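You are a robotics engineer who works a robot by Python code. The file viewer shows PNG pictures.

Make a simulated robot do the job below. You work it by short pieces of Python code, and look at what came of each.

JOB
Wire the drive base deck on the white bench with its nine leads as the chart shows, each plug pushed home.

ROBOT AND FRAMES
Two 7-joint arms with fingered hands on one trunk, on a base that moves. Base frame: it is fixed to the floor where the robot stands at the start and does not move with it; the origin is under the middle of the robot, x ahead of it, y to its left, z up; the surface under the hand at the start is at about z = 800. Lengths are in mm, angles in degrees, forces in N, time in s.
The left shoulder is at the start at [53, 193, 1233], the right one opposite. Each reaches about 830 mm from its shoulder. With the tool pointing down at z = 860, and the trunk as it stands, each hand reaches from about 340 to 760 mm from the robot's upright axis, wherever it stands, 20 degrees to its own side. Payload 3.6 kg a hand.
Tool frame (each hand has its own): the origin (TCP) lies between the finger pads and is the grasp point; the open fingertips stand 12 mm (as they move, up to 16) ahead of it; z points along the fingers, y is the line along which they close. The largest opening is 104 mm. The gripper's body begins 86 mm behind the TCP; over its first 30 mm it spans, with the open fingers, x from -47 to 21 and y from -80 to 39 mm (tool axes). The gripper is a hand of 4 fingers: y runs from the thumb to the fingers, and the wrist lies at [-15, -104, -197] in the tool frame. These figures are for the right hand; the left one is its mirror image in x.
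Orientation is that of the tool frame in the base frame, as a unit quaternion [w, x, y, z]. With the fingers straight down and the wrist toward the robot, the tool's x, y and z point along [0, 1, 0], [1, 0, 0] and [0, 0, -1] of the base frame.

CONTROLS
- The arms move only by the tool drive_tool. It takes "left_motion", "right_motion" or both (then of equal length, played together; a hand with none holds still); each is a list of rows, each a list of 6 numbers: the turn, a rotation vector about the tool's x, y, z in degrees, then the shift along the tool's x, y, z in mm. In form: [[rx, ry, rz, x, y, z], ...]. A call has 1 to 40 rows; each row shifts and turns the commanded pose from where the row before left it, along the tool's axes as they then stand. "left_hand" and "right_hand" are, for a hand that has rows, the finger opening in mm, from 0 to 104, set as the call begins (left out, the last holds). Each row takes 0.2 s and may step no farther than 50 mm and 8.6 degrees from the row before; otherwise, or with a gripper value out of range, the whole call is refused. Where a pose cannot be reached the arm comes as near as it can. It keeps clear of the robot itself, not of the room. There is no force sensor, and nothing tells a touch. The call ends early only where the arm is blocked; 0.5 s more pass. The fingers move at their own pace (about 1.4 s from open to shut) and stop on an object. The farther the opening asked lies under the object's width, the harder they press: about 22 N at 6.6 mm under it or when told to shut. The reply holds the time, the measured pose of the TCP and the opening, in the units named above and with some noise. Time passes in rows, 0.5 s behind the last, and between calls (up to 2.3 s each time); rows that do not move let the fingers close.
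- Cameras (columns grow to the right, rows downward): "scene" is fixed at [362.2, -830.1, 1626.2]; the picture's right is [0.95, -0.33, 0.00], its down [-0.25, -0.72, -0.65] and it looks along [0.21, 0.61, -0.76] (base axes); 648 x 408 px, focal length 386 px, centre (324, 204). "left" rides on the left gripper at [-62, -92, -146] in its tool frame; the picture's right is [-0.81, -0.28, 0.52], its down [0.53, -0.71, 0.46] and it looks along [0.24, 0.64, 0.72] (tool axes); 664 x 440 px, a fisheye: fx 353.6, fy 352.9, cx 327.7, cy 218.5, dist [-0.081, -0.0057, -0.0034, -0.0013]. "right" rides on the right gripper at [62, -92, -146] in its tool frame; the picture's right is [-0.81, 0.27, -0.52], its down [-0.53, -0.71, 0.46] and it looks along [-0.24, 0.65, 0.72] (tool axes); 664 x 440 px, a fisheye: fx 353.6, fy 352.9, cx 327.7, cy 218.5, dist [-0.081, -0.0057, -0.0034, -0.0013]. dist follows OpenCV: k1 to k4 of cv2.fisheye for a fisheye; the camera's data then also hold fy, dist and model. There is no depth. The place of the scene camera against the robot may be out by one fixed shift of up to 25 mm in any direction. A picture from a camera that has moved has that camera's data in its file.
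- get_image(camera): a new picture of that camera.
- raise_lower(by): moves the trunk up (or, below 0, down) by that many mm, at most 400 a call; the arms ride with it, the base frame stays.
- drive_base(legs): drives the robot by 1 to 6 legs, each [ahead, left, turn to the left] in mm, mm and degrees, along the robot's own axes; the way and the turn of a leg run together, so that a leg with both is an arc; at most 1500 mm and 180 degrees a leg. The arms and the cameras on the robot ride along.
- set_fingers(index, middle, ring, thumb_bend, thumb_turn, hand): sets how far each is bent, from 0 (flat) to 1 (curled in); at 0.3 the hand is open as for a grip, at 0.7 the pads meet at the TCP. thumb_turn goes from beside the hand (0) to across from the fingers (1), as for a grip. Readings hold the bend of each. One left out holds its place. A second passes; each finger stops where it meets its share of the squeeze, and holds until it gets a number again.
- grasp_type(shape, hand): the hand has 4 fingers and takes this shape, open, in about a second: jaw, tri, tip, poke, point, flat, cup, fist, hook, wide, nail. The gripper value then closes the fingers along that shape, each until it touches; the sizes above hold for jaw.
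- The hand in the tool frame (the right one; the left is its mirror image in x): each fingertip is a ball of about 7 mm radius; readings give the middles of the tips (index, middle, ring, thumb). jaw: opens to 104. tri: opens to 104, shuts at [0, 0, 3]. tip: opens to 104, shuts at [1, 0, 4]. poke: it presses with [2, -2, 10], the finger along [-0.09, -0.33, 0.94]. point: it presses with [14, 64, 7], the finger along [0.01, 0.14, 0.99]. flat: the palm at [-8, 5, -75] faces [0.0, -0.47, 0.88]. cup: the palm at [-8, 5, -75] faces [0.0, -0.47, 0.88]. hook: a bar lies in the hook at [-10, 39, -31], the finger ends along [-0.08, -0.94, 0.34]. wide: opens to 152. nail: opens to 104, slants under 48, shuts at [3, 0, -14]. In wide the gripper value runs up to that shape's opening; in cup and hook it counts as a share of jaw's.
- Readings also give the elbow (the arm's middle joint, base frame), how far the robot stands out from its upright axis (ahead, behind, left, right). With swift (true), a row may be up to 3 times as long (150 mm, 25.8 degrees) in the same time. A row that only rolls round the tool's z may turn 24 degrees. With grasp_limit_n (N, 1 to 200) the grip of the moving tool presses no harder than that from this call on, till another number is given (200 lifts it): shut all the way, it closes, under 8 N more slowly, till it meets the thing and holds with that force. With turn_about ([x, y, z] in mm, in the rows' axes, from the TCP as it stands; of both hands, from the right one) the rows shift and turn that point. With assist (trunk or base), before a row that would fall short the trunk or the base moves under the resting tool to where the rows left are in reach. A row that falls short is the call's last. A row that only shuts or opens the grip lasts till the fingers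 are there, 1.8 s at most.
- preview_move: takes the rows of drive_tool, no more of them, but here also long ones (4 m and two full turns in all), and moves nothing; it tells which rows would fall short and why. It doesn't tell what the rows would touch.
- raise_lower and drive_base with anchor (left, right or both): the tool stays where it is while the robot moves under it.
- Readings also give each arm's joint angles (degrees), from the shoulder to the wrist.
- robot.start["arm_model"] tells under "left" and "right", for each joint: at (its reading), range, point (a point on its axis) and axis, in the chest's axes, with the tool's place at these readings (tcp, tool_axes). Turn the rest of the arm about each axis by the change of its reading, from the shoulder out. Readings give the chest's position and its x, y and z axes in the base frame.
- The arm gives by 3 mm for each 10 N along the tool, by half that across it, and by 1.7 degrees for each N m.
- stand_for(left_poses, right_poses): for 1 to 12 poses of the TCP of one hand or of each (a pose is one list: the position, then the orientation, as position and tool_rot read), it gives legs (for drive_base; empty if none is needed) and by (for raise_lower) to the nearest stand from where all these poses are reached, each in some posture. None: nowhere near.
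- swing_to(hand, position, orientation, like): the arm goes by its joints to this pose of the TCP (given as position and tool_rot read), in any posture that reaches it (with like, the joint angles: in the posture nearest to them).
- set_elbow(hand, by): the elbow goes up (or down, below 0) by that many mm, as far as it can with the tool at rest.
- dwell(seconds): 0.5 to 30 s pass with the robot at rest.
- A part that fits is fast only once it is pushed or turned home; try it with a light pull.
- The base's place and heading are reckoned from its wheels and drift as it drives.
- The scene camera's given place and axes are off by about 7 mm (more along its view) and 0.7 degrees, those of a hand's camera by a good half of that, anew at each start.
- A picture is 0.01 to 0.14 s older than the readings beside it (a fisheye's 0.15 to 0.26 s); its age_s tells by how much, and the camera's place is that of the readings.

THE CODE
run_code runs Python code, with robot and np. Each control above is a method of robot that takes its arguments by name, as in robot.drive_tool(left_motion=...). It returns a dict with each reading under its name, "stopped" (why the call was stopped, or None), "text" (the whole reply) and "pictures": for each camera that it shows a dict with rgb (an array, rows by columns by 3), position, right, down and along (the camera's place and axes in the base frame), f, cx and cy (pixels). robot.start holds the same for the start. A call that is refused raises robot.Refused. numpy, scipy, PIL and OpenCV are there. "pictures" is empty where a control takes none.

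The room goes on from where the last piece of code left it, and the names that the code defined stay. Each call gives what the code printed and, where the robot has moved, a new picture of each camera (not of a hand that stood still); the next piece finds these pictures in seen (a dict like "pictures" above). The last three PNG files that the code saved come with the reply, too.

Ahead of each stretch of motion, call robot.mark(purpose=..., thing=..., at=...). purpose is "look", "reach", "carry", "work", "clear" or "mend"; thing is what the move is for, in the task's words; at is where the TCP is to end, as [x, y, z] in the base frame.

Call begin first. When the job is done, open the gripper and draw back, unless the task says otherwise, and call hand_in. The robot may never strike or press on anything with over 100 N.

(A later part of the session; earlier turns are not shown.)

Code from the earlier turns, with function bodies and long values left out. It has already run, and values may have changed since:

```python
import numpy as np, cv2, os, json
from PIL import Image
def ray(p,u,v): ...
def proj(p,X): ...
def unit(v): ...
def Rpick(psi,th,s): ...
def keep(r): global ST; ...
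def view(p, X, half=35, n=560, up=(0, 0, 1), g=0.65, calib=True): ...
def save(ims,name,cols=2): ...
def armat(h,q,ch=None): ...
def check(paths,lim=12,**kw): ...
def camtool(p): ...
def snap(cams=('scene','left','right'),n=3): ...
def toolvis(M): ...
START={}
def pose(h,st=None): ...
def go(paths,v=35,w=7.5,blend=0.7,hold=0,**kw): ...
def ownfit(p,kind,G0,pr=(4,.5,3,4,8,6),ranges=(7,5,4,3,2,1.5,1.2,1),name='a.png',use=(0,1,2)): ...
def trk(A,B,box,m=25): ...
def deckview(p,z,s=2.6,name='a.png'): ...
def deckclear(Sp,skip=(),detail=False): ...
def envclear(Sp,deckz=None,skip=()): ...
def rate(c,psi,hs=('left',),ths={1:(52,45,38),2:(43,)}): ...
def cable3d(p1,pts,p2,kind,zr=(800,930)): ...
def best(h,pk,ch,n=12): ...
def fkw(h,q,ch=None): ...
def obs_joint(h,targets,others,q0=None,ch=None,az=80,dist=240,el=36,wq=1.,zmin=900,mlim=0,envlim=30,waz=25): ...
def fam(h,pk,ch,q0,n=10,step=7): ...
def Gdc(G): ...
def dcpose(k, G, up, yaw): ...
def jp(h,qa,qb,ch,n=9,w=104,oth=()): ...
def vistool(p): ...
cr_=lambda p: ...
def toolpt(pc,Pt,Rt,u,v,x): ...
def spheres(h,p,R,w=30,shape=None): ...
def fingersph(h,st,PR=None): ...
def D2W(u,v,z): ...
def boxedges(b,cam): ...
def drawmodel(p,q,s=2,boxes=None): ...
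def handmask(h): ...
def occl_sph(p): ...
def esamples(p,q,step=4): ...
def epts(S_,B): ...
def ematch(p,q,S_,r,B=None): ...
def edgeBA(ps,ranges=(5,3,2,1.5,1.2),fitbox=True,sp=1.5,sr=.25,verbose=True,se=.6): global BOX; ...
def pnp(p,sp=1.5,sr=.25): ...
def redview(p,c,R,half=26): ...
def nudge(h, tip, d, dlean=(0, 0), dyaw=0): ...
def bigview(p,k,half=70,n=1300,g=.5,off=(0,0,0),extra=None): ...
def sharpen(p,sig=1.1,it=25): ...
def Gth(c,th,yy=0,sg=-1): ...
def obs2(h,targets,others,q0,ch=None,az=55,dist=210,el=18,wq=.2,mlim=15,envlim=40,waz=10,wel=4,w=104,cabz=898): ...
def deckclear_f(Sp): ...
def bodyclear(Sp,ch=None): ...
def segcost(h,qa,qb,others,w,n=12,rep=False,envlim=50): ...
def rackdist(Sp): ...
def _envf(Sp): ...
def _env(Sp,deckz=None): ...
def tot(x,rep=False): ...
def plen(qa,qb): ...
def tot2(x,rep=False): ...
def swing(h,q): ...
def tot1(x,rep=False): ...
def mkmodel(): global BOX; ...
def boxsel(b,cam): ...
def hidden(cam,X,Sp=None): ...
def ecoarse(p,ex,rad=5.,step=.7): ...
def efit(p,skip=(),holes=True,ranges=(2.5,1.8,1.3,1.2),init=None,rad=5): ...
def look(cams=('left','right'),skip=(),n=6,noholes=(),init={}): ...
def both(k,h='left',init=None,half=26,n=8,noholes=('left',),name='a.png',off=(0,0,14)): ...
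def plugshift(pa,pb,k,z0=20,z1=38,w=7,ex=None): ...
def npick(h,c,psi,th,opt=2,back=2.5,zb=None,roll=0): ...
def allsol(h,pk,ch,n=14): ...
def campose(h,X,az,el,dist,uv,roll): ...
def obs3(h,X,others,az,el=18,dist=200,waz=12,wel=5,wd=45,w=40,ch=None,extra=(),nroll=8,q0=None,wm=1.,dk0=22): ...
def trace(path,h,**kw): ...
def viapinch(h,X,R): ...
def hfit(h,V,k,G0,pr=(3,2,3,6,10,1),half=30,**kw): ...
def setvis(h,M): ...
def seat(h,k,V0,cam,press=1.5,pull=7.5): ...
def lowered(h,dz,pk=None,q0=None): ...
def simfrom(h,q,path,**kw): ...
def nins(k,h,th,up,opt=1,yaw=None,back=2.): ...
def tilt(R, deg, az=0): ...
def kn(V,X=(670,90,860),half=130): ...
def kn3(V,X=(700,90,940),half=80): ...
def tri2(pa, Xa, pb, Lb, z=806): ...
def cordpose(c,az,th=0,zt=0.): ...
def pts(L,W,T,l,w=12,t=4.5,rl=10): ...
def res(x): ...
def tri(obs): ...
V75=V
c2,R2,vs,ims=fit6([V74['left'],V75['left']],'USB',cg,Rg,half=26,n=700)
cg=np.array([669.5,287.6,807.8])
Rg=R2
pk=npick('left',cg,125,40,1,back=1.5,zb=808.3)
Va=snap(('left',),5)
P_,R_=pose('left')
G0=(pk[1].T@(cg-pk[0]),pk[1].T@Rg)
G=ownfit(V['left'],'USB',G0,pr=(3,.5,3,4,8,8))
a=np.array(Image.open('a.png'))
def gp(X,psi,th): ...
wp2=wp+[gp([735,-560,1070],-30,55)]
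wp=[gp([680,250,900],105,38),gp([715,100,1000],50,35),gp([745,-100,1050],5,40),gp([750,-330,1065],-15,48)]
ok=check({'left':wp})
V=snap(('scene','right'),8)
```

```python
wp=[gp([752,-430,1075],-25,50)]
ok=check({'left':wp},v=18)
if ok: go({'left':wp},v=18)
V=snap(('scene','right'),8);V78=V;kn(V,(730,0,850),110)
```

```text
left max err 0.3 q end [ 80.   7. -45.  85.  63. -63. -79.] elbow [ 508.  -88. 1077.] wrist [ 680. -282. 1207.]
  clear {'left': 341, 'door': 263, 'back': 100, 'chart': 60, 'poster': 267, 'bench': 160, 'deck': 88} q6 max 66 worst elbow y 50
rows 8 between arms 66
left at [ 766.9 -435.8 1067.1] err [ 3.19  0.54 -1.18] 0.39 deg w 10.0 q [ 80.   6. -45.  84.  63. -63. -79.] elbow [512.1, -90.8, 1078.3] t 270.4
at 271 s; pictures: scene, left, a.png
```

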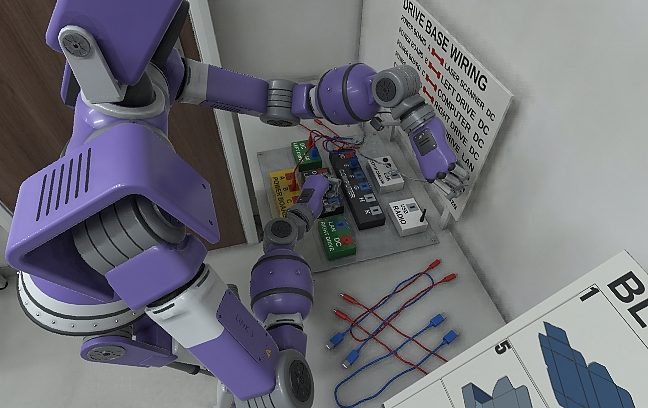

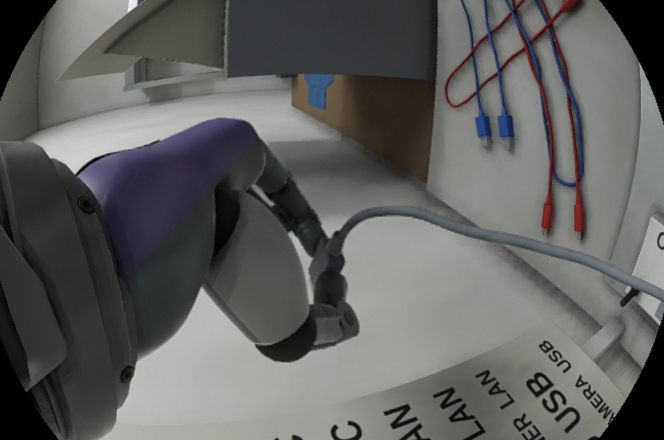

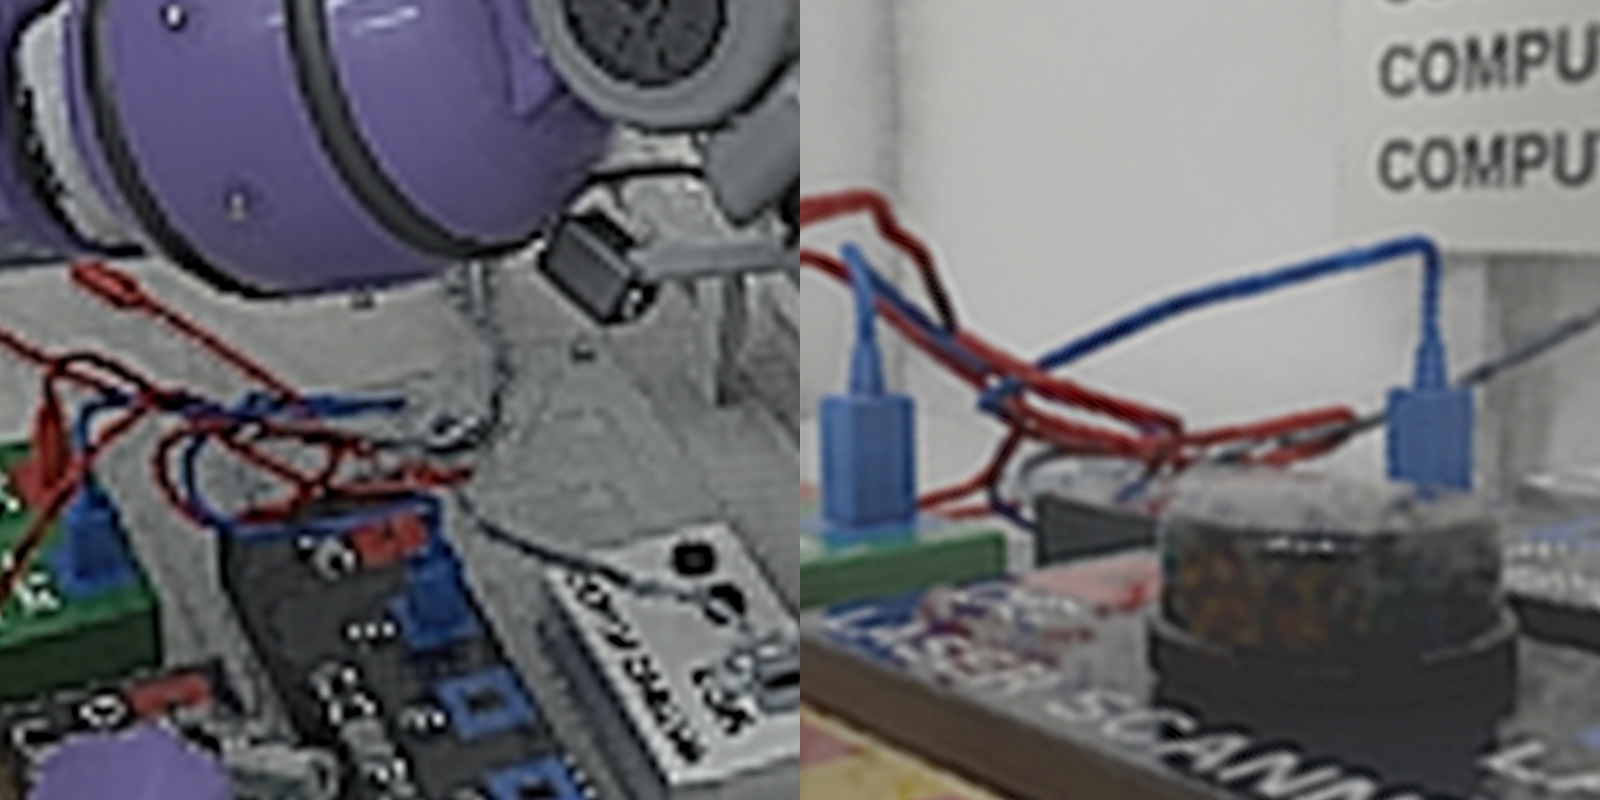

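```python
wp=[gp([756,-475,1078],-28,50)]
ok=check({'left':wp},v=10)
if ok: go({'left':wp},v=10)
V=snap(('scene','right'),10);V79=V;kn(V,(720,-10,850),110)
```

```text
left max err 0.2 q end [ 83.  -0. -46.  76.  65. -62. -83.] elbow [ 516. -125. 1093.] wrist [ 691. -323. 1210.]
  clear {'left': 410, 'door': 338, 'back': 92, 'chart': 59, 'poster': 224, 'bench': 181, 'deck': 94} q6 max 63 worst elbow y -29
rows 7 between arms 48
left at [ 769.3 -481.2 1069.8] err [ 1.94  0.75 -1.48] 0.24 deg w 10.0 q [ 83.  -0. -46.  76.  64. -62. -83.] elbow [515.3, -126.4, 1091.6] t 272.7
at 273 s; pictures: scene, left, a.png
```

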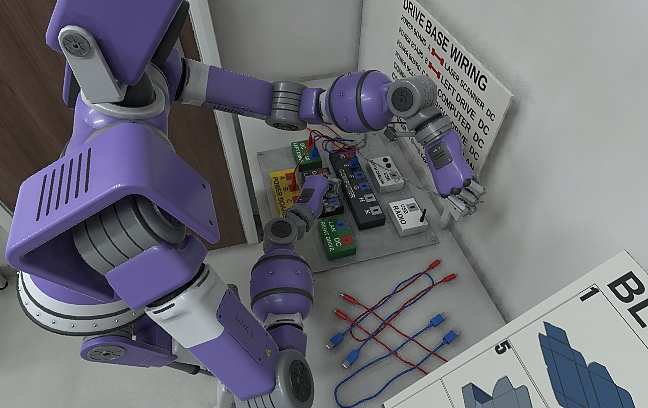

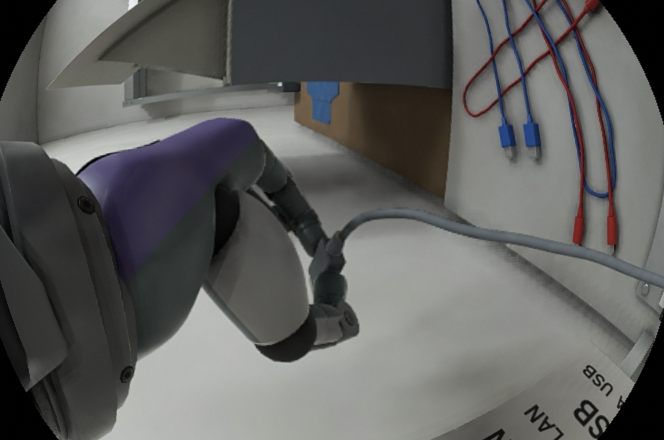

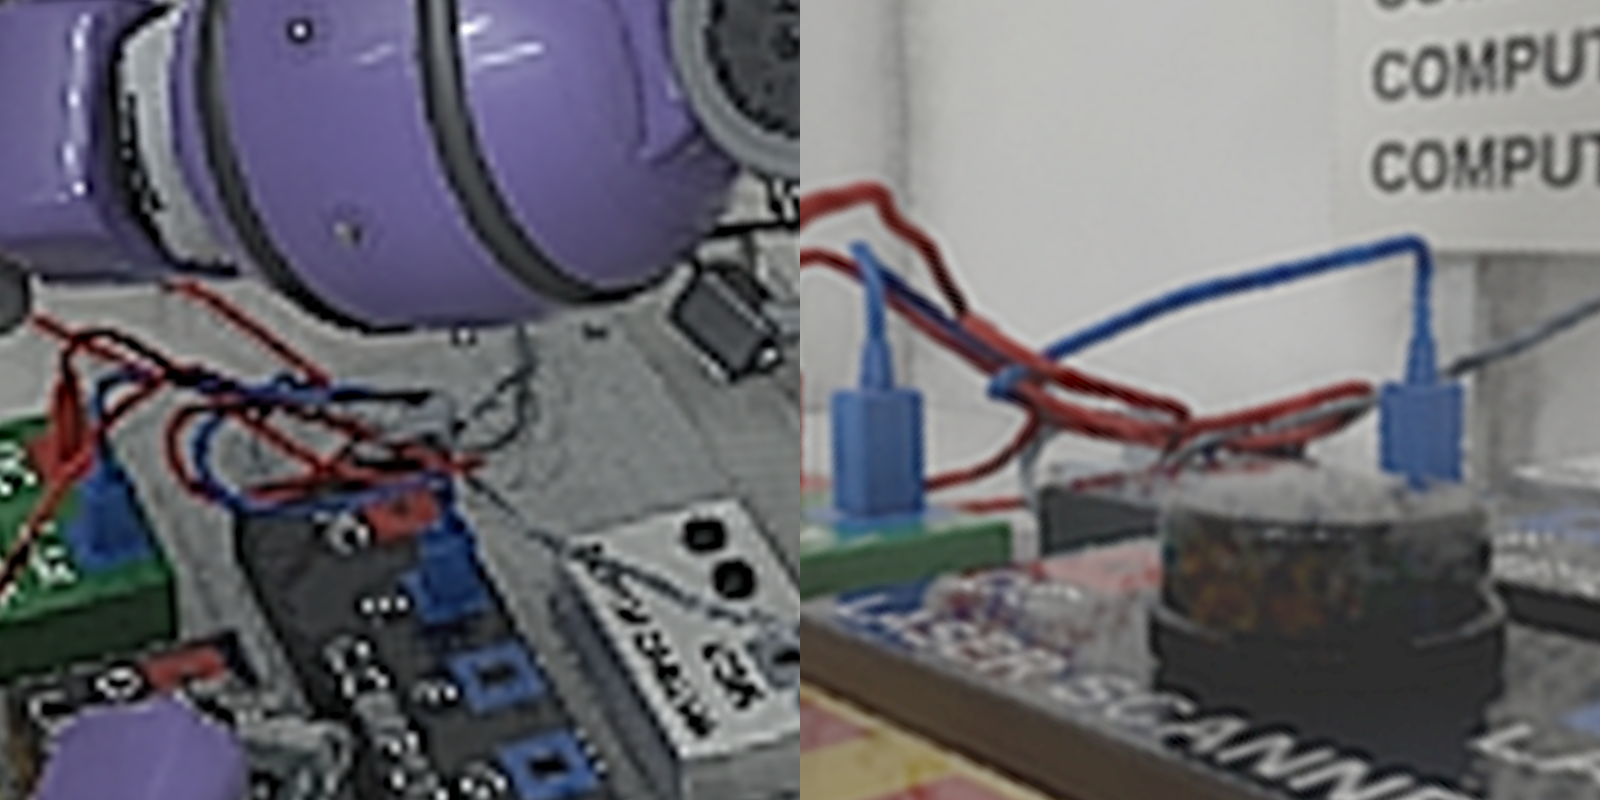

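```python
wp=[gp([764,-525,1085],-32,50)]
ok=check({'left':wp},v=10)
if ok: go({'left':wp},v=10)
V=snap(('scene','right'),10);V79=V;kn(V,(720,-30,860),110)
```

```text
left max err 0.3 q end [ 88.  -9. -46.  61.  68. -60. -91.] elbow [ 520. -173. 1122.] wrist [ 710. -369. 1217.]
  clear {'left': 447, 'door': 364, 'back': 80, 'chart': 66, 'poster': 174, 'bench': 197, 'deck': 112} q6 max 62 worst elbow y -72
rows 8 between arms 44
left at [ 778.9 -533.  1078.1] err [ 4.05 -0.28 -0.18] 0.31 deg w 10.0 q [ 94.  -5. -58.  60.  79. -53. -90.] elbow [528.8, -155.1, 1146.2] t 275.3
at 277 s; pictures: scene, left, a.png
```

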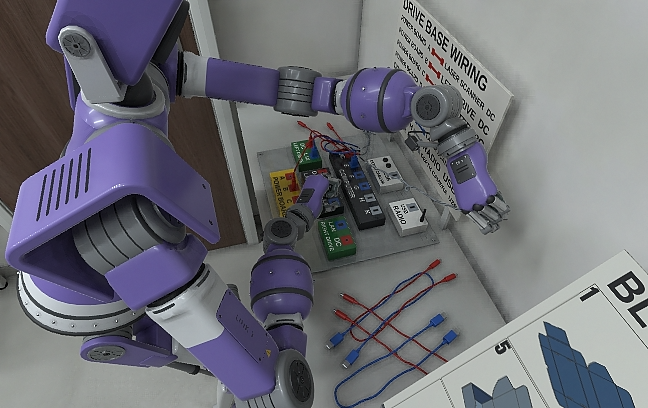

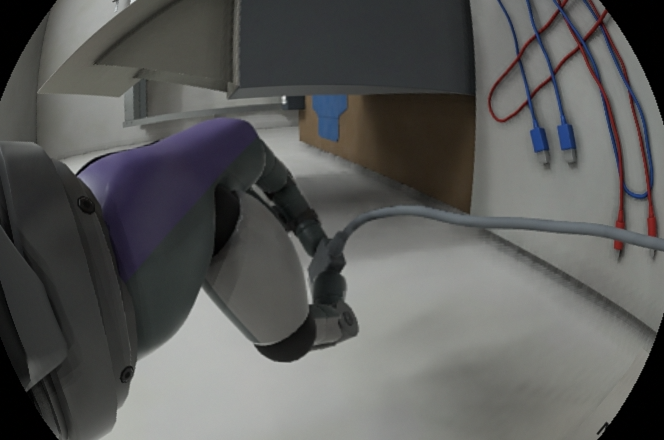

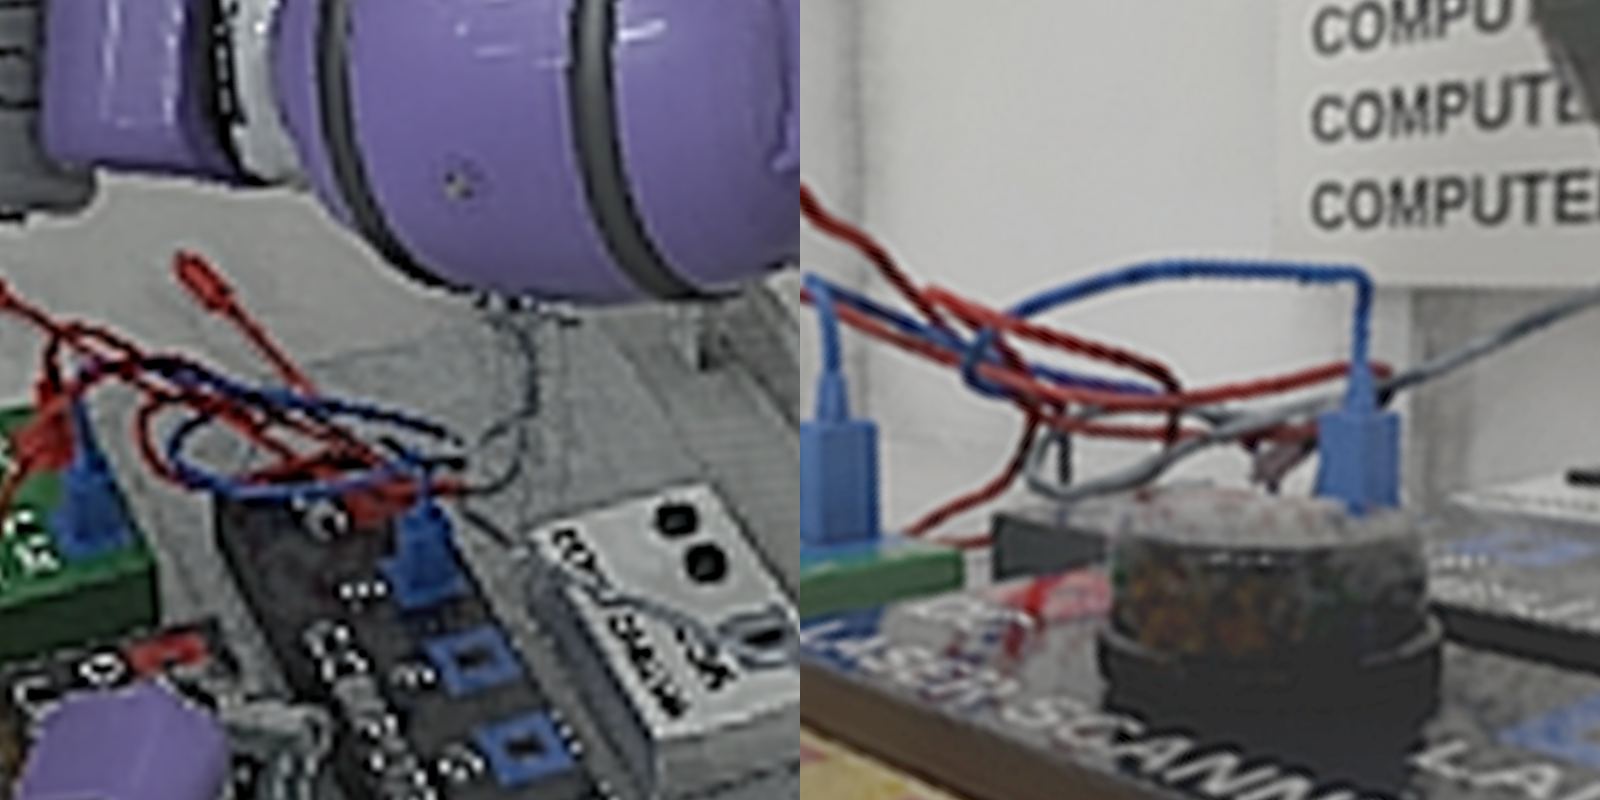

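```python
wp=[gp([772,-555,1090],-35,52)]
ok=check({'left':wp},v=7)
if ok: go({'left':wp},v=7)
V=snap(('scene','right'),10);V79=V;kn(V,(730,-40,860),90)
```

```text
left max err 0.3 q end [  96.  -11.  -56.   49.   83.  -52. -100.] elbow [ 527. -189. 1158.] wrist [ 723. -394. 1217.]
  clear {'left': 482, 'door': 383, 'back': 69, 'chart': 59, 'poster': 146, 'bench': 241, 'deck': 158} q6 max 53 worst elbow y -130
rows 7 between arms 67
left at [ 787.6 -560.4 1082.9] err [ 4.98  3.01 -0.85] 0.47 deg w 10.0 q [ 100.   -9.  -67.   48.   95.  -46. -100.] elbow [530.8, -179.1, 1183.5] t 279.2
at 279 s; pictures: scene, left, a.png
```

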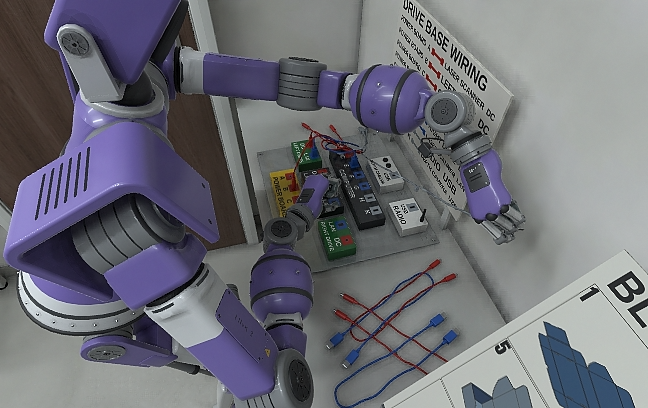

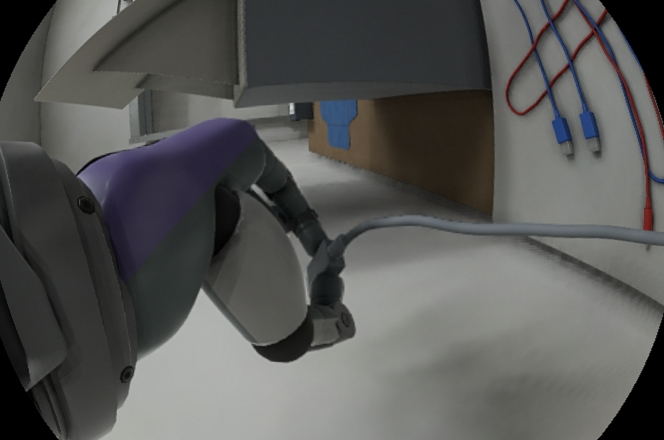

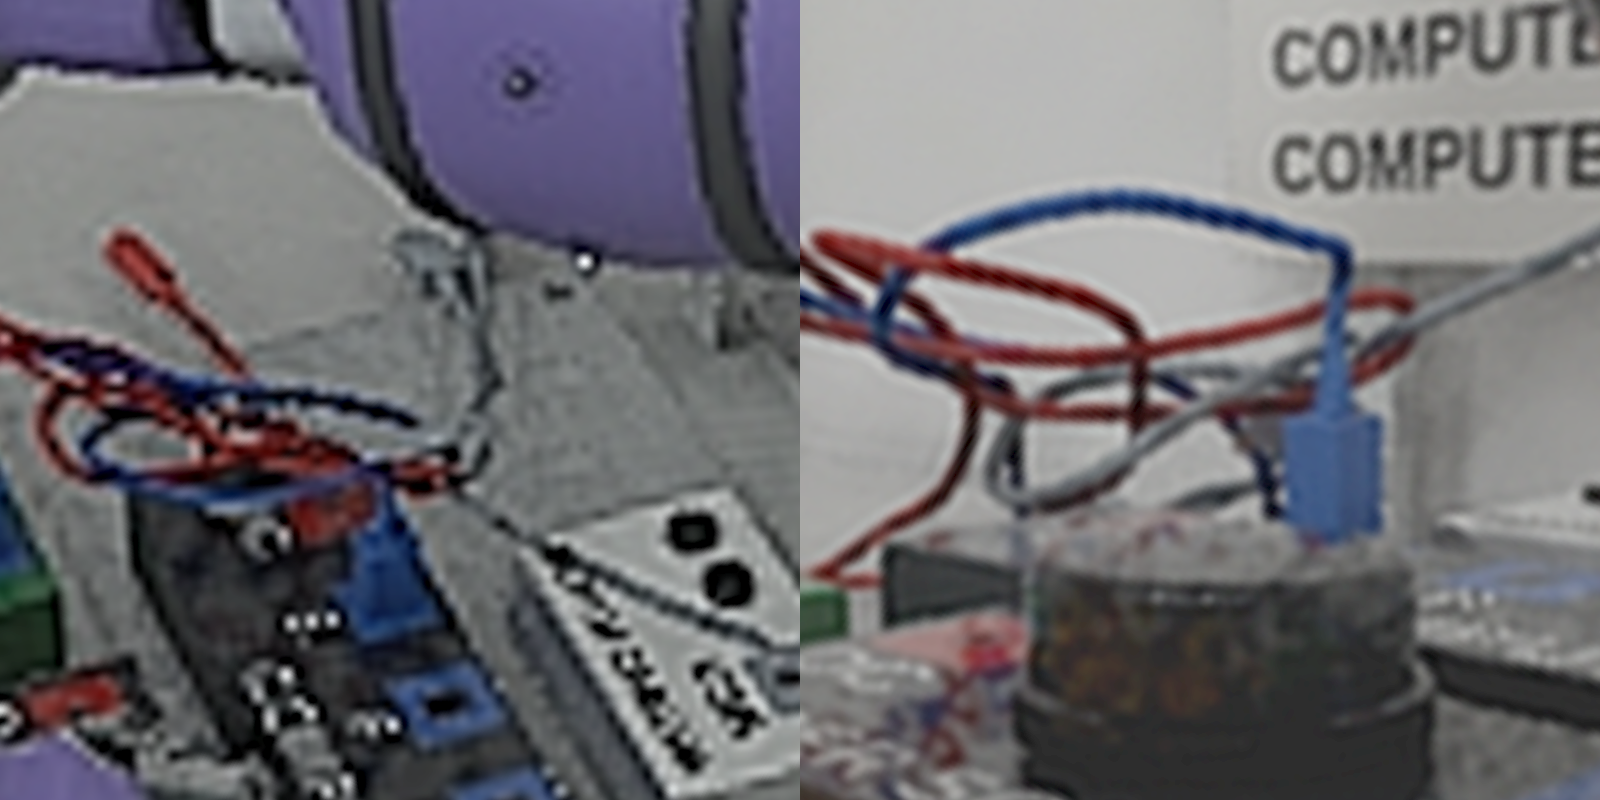

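```python
V=snap(('scene','right'),30);V80=V
a=view(sharpen(V['scene'],.7,12),[730,-25,858],55,900,g=.8);b=view(sharpen(V['right'],1.,25),[725,-35,862],55,900,g=.6);save([a,b],'a.png',2)
```

```text
at 279 s; pictures: a.png
```

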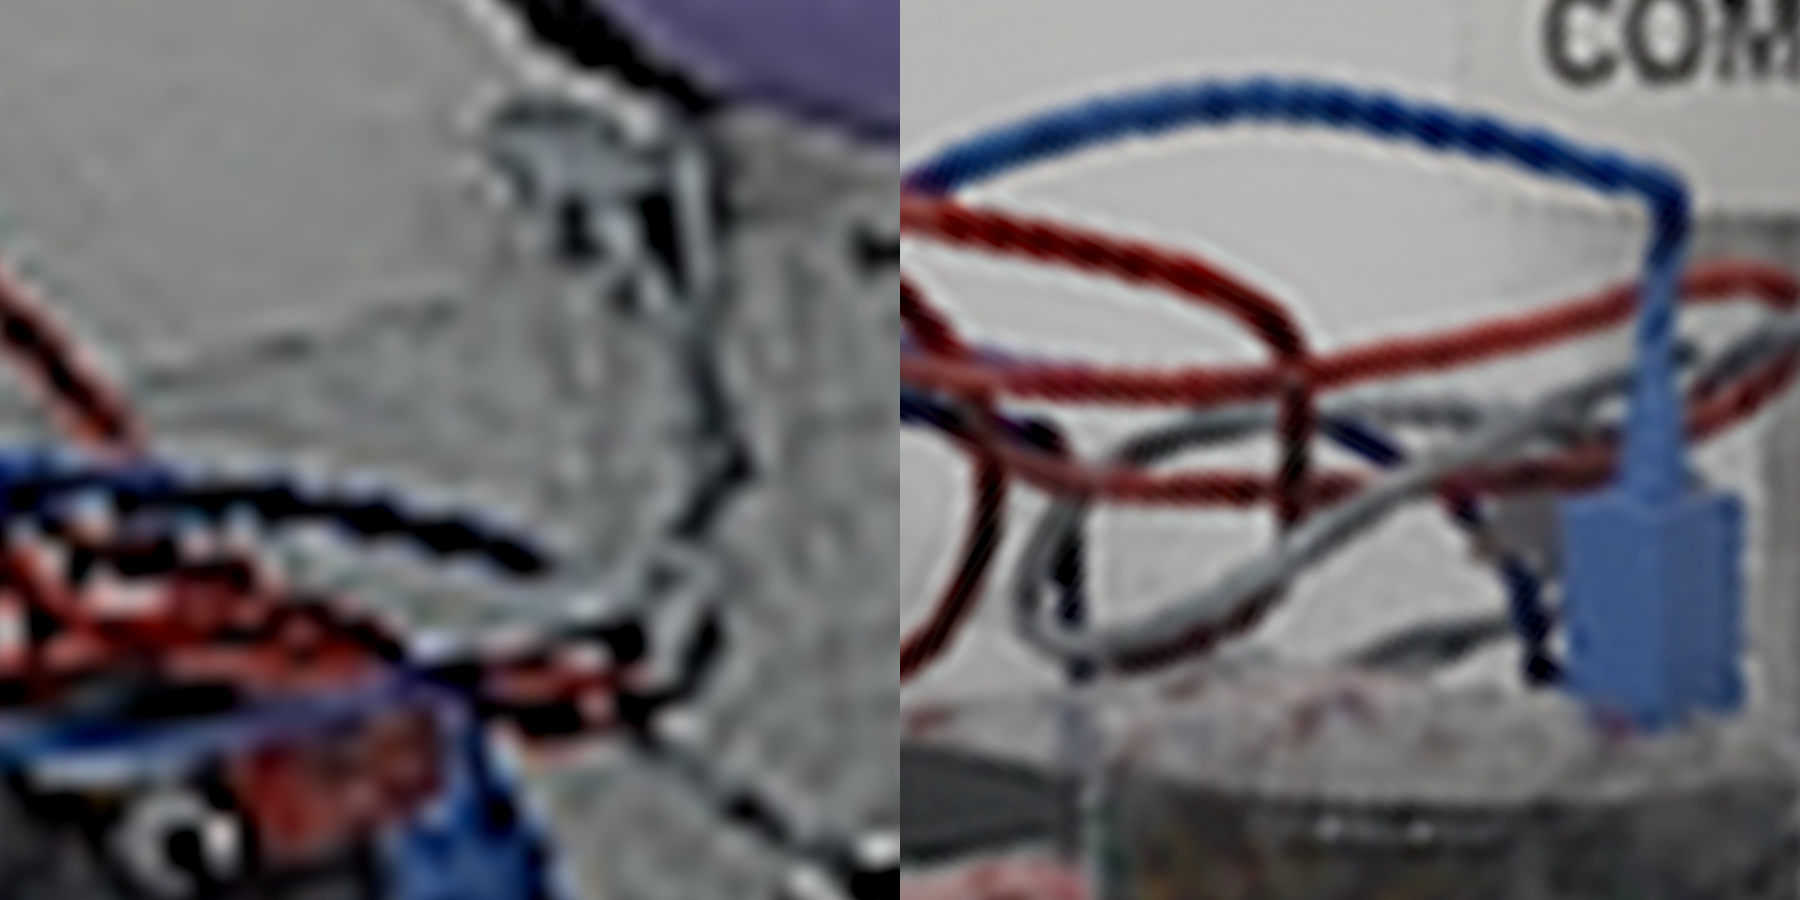

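```python
def triv(obs):
    A=np.zeros((3,3));b_=np.zeros(3)
    for q,u,v in obs:
        d=unit(ray(q,u,v));M=np.eye(3)-np.outer(d,d);A+=M;b_+=M@q['position']
    X=np.linalg.solve(A,b_);return X.round(1),[np.round(proj(q,X)-[u,v]).tolist() for q,u,v in obs]
print('tip',triv([(a,625,700),(b,895,290)]))
print('E relief',triv([(a,470,770),(b,755,400)]))
a2=view(sharpen(V['scene'],.7,8),[670,-10,858],110,900,g=.8);b2=view(sharpen(V['right'],1.,15),[660,-20,868],110,900,g=.6);save([a2,b2],'a.png',2)
```

```text
tip (array([ 716. , -103.7,  884.3]), [[8.0, 8.0], [-11.0, -6.0]])
E relief (array([700.2, -96.6, 873.4]), [[11.0, 10.0], [-15.0, -9.0]])
at 279 s; pictures: a.png
```

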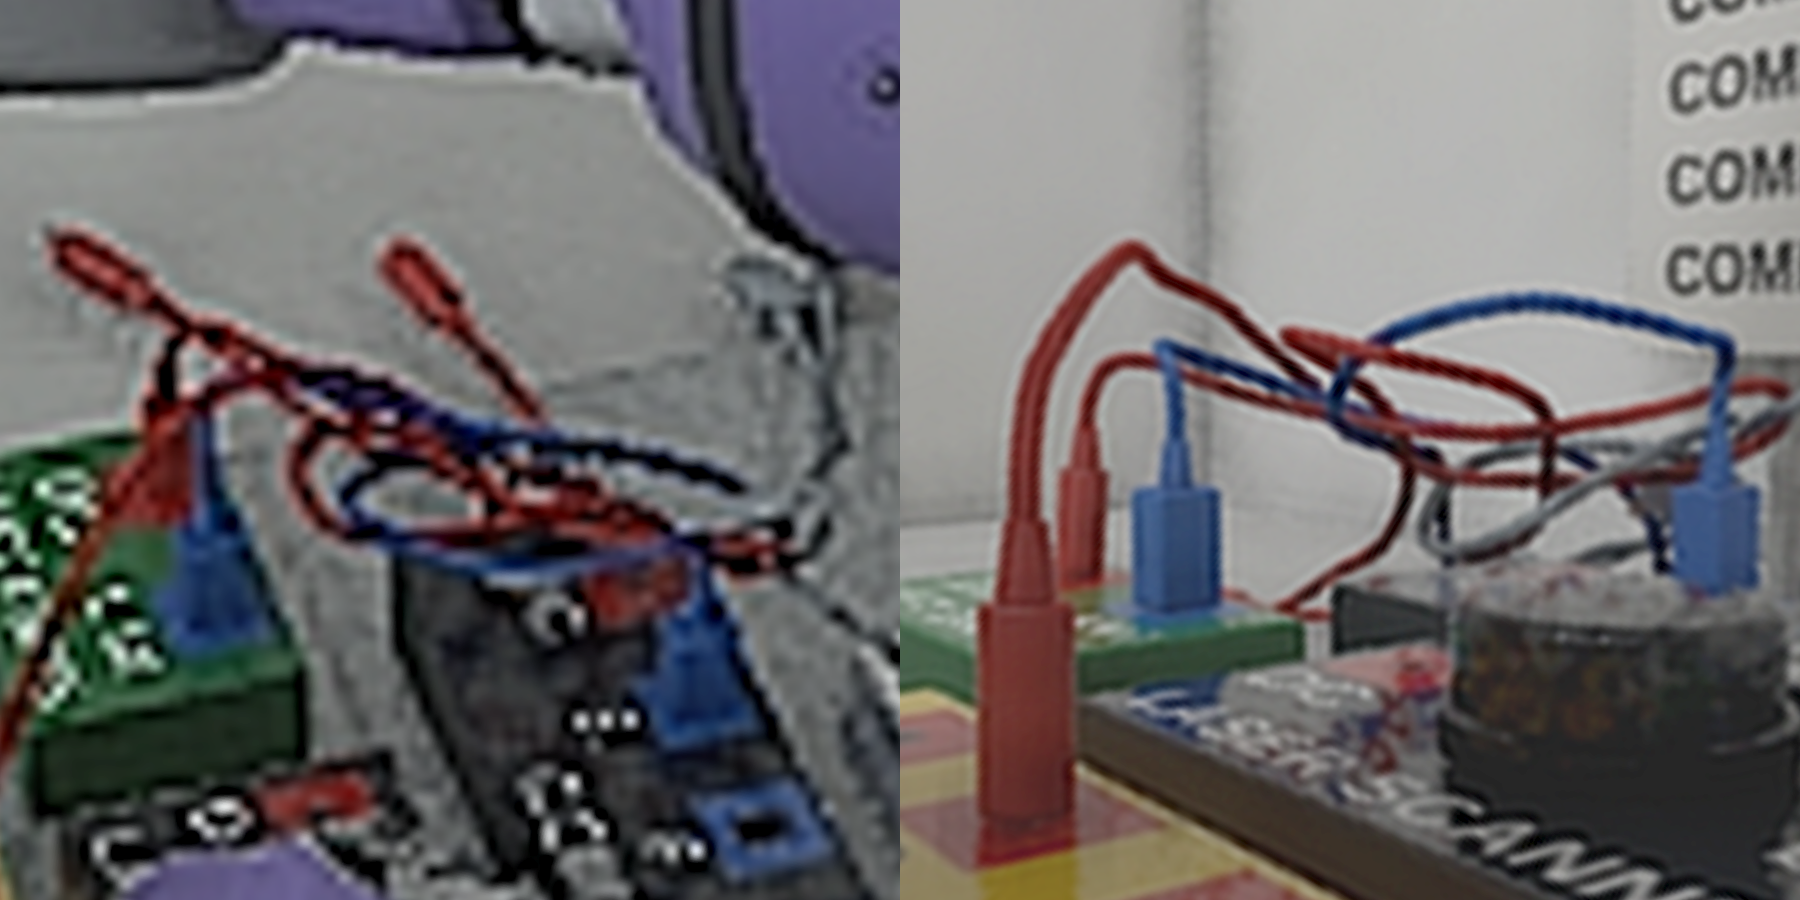

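```python
wp=[gp([772,-578,1094],-58,70)]
trace({'left':wp},'left',v=5,w=4);ok=check({'left':wp},v=5,w=4)
if ok: go({'left':wp},v=5,w=4)
V=snap(('scene','right','left'),12);V81=V
def kn2(V,X=(690,-50,868),half=85): save([view(sharpen(V['scene'],.7,8),np.array(X)+[10,10,-10],half,800,g=.8),view(sharpen(V['right'],1.,15),X,half,800,g=.6)],'a.png',2)
kn2(V)
```

```text
[ 100.   -9.  -67.   50.   95.  -46. -100.] 0.1 [ 533. -179. 1178.]
    [ 100.   -9.  -67.   49.   95.  -47. -100.] 0.0 [ 533. -179. 1177.]
    [  99.   -9.  -65.   48.   97.  -47. -106.] 0.0 [ 532. -181. 1173.]
    [  98.  -10.  -63.   46.  100.  -48. -113.] 0.0 [ 530. -185. 1169.]
    [  97.  -11.  -60.   43.  102.  -50. -121.] 0.0 [ 528. -190. 1166.]
    [  97.  -13.  -58.   40.  105.  -52. -128.] 0.0 [ 526. -196. 1165.]
    [  97.  -14.  -55.   35.  107.  -55. -136.] 0.1 [ 523. -205. 1167.]
    [  98.  -17.  -52.   29.  110.  -58. -144.] 0.2 [ 520. -217. 1174.]
    [ 101.  -21.  -54.   17.  119.  -62. -156.] 0.3 [ 514. -238. 1194.]
    [ 104.  -21.  -76.   13.  145.  -62. -163.] 4.2 [ 513. -242. 1199.]
    [ 105.  -21.  -82.   13.  153.  -61. -164.] 4.9 [ 512. -243. 1200.]
    [ 105.  -21.  -82.   13.  153.  -61. -164.] 4.9 [ 512. -243. 1200.]
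left max err 4.9 q end [ 105.  -21.  -82.   13.  153.  -61. -164.] elbow [ 512. -243. 1200.] wrist [ 765. -381. 1174.]
  clear {'left': 503, 'door': 397, 'back': 51, 'chart': 10, 'poster': 137, 'bench': 260, 'deck': 183} q6 max 62 worst elbow y -168
rows 10 between arms 76
NOT OK: every row is in reach
at 279 s; pictures: scene, a.png
```

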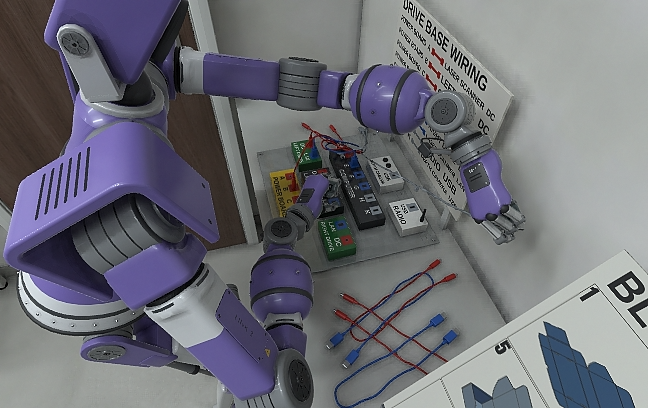

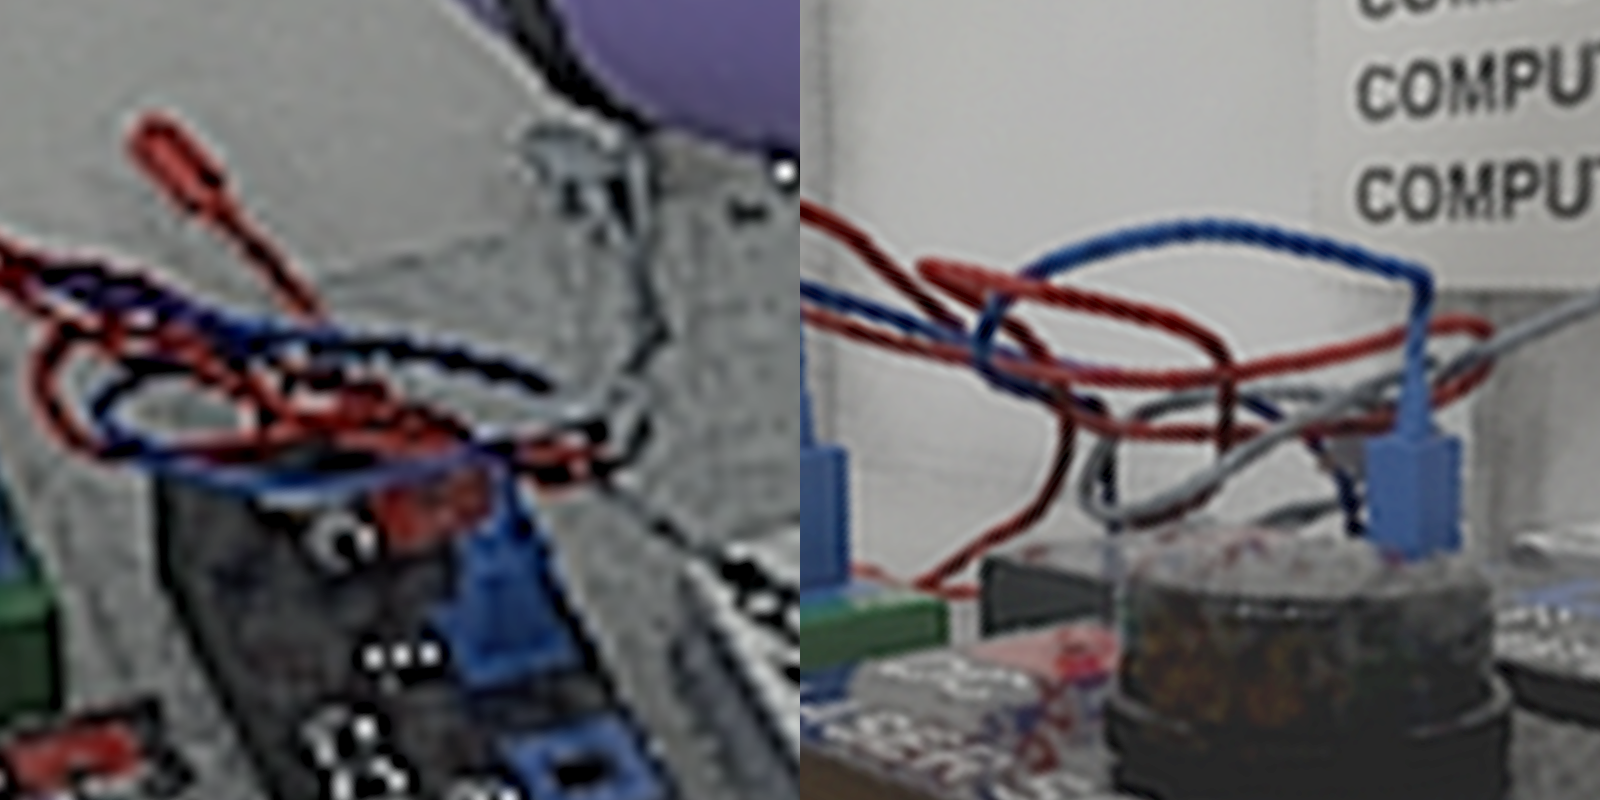

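```python
wp=[gp([760,-545,1160],-35,65),gp([745,-515,1235],-35,80)]
trace({'left':wp},'left',v=16,w=4);ok=check({'left':wp},v=16,w=4)
if ok: go({'left':wp},v=16,w=4)
V=snap(('scene','right','left'),12);V81=V
kn2(V,(680,-60,900),100)
```

```text
[ 100.   -9.  -67.   50.   95.  -46. -100.] 0.1 [ 533. -179. 1178.]
    [100.  -7. -67.  54.  93. -45. -98.] 0.0 [ 536. -168. 1177.]
    [100.  -3. -67.  62.  91. -41. -94.] 0.0 [ 540. -148. 1179.]
    [101.  -0. -67.  68.  88. -38. -92.] 0.0 [ 542. -132. 1181.]
    [101.   3. -67.  74.  85. -35. -90.] 0.0 [ 543. -114. 1182.]
    [101.   6. -66.  80.  82. -32. -88.] 0.0 [ 544.  -97. 1183.]
    [101.   8. -65.  84.  80. -30. -87.] 0.2 [ 543.  -85. 1184.]
    [101.   9. -65.  84.  80. -30. -87.] 0.0 [ 543.  -84. 1184.]
left max err 0.2 q end [101.   9. -65.  84.  80. -30. -87.] elbow [ 543.  -84. 1184.] wrist [ 660. -329. 1285.]
  clear {'left': 416, 'door': 352, 'back': 69, 'chart': 60, 'poster': 146, 'bench': 270, 'deck': 186} q6 max 46 worst elbow y -64
rows 13 between arms 87
left at [ 760.1 -524.1 1234.2] err [ 3.38  0.08 -1.63] 0.30 deg w 9.8 q [111.  11. -79.  83.  91. -19. -87.] elbow [547.5, -68.7, 1231.1] t 282.3
at 282 s; pictures: scene, left, a.png
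```

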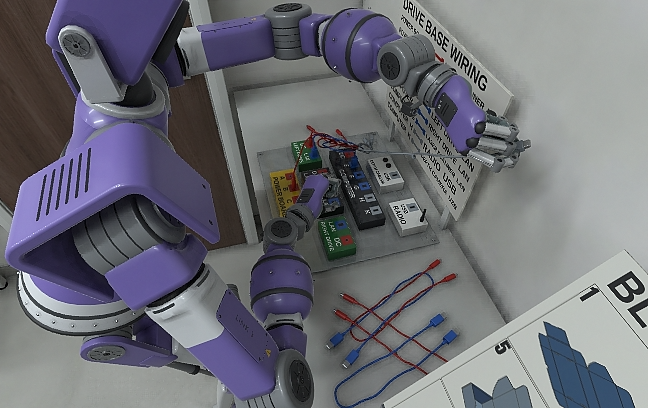

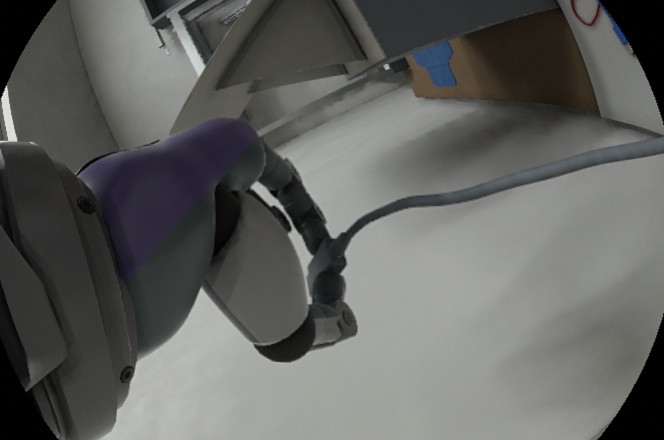

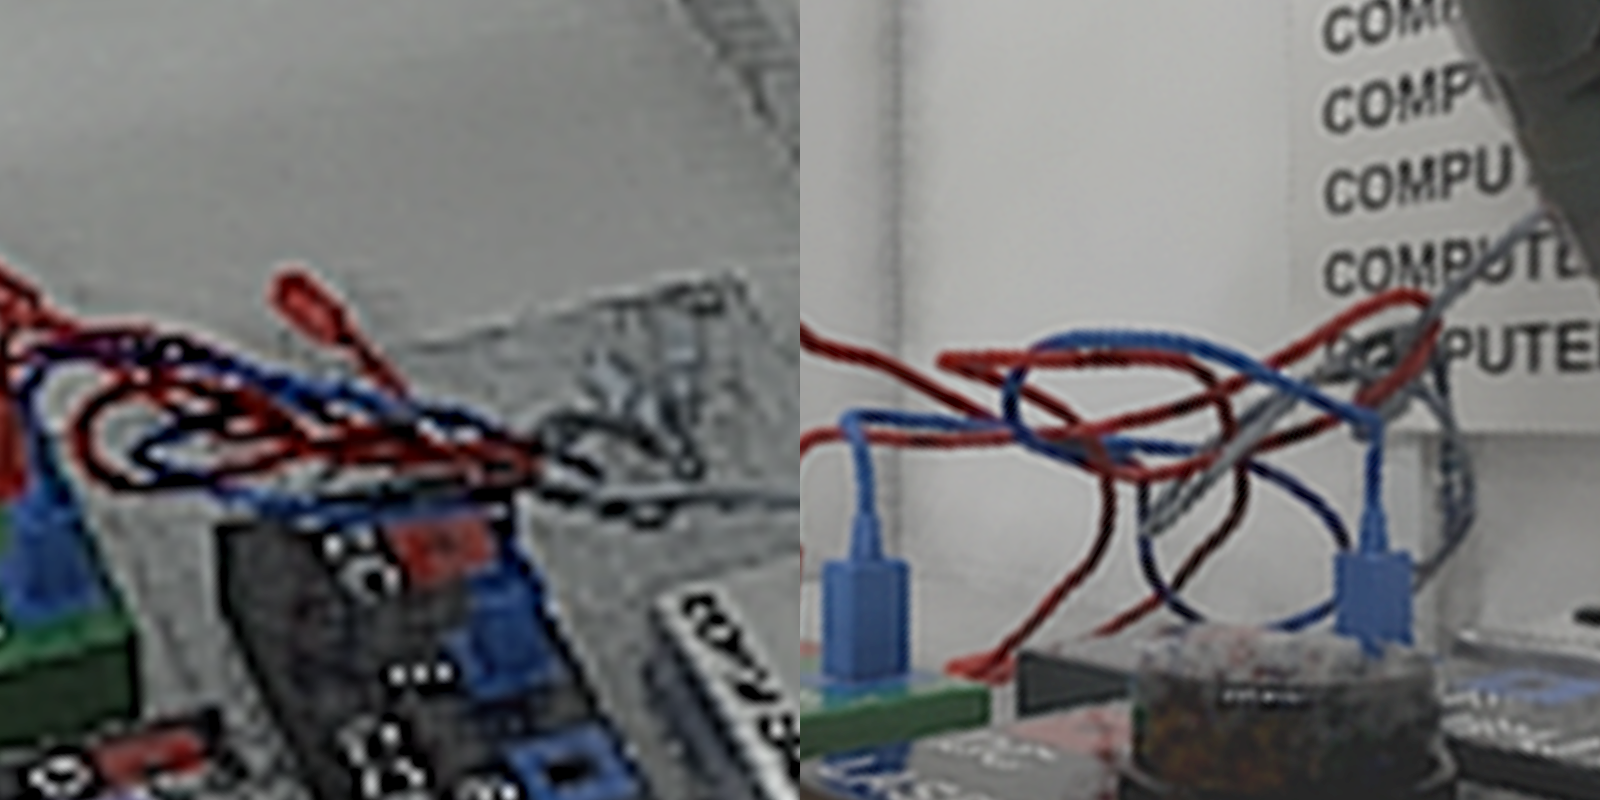

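```python
wp=[gp([743,-538,1247],-38,82)]
ok=check({'left':wp},v=6,w=4)
if ok: go({'left':wp},v=6,w=4)
V=snap(('scene','right','left'),12);V81=V
kn2(V,(680,-70,905),100)
```

```text
left max err 0.3 q end [110.   8. -75.  79.  97. -21. -97.] elbow [ 548.  -91. 1224.] wrist [ 666. -347. 1291.]
  clear {'left': 411, 'door': 346, 'back': 98, 'chart': 92, 'poster': 169, 'bench': 313, 'deck': 228} q6 max 21 worst elbow y -63
rows 7 between arms 166
left at [ 758.2 -547.9 1246.2] err [ 4.   -0.14 -2.15] 0.55 deg w 9.8 q [110.   7. -74.  78.  97. -22. -97.] elbow [546.0, -93.7, 1222.3] t 284.0
at 284 s; pictures: scene, left, a.png
```

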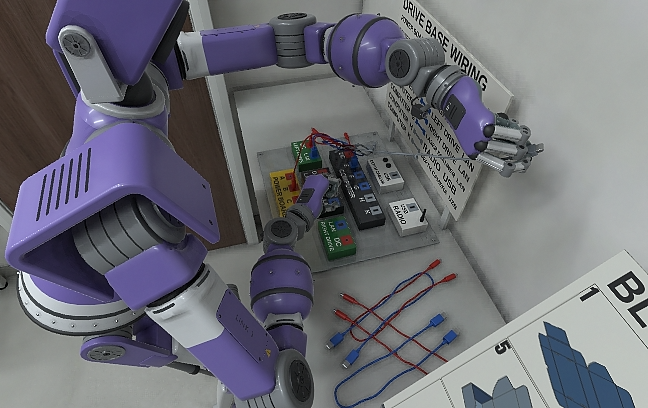

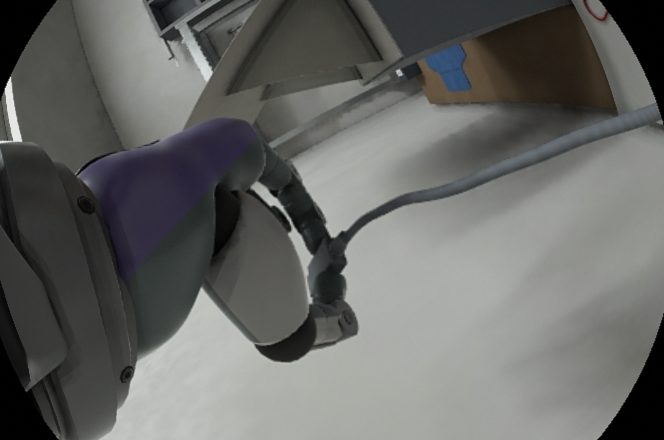

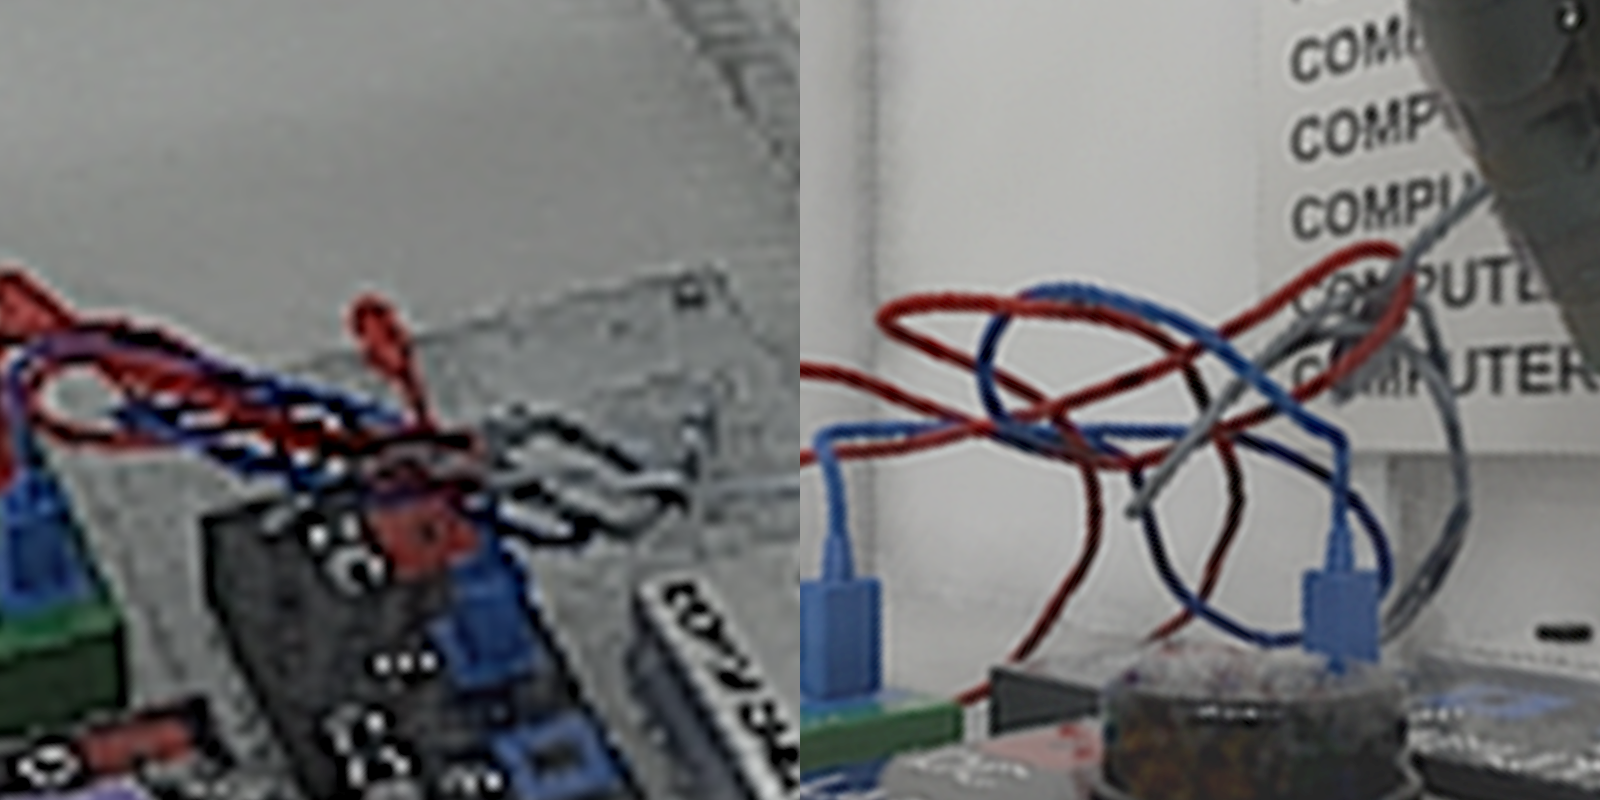

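```python
wp=[gp([741,-557,1259],-40,83)]
ok=check({'left':wp},v=5,w=4)
if ok: go({'left':wp},v=5,w=4)
V=snap(('scene','right','left'),12);V81=V
kn2(V,(680,-80,915),100)
```

```text
left max err 0.1 q end [ 109.    3.  -71.   75.  100.  -24. -104.] elbow [ 548. -113. 1220.] wrist [ 670. -362. 1300.]
  clear {'left': 431, 'door': 366, 'back': 98, 'chart': 105, 'poster': 151, 'bench': 310, 'deck': 224} q6 max 24 worst elbow y -84
rows 7 between arms 151
left at [ 755.5 -564.7 1259.9] err [ 3.67  2.43 -0.71] 0.44 deg w 9.8 q [ 108.    3.  -71.   74.  100.  -24. -104.] elbow [547.7, -112.8, 1215.8] t 286.0
at 290 s; pictures: scene, left, a.png
```

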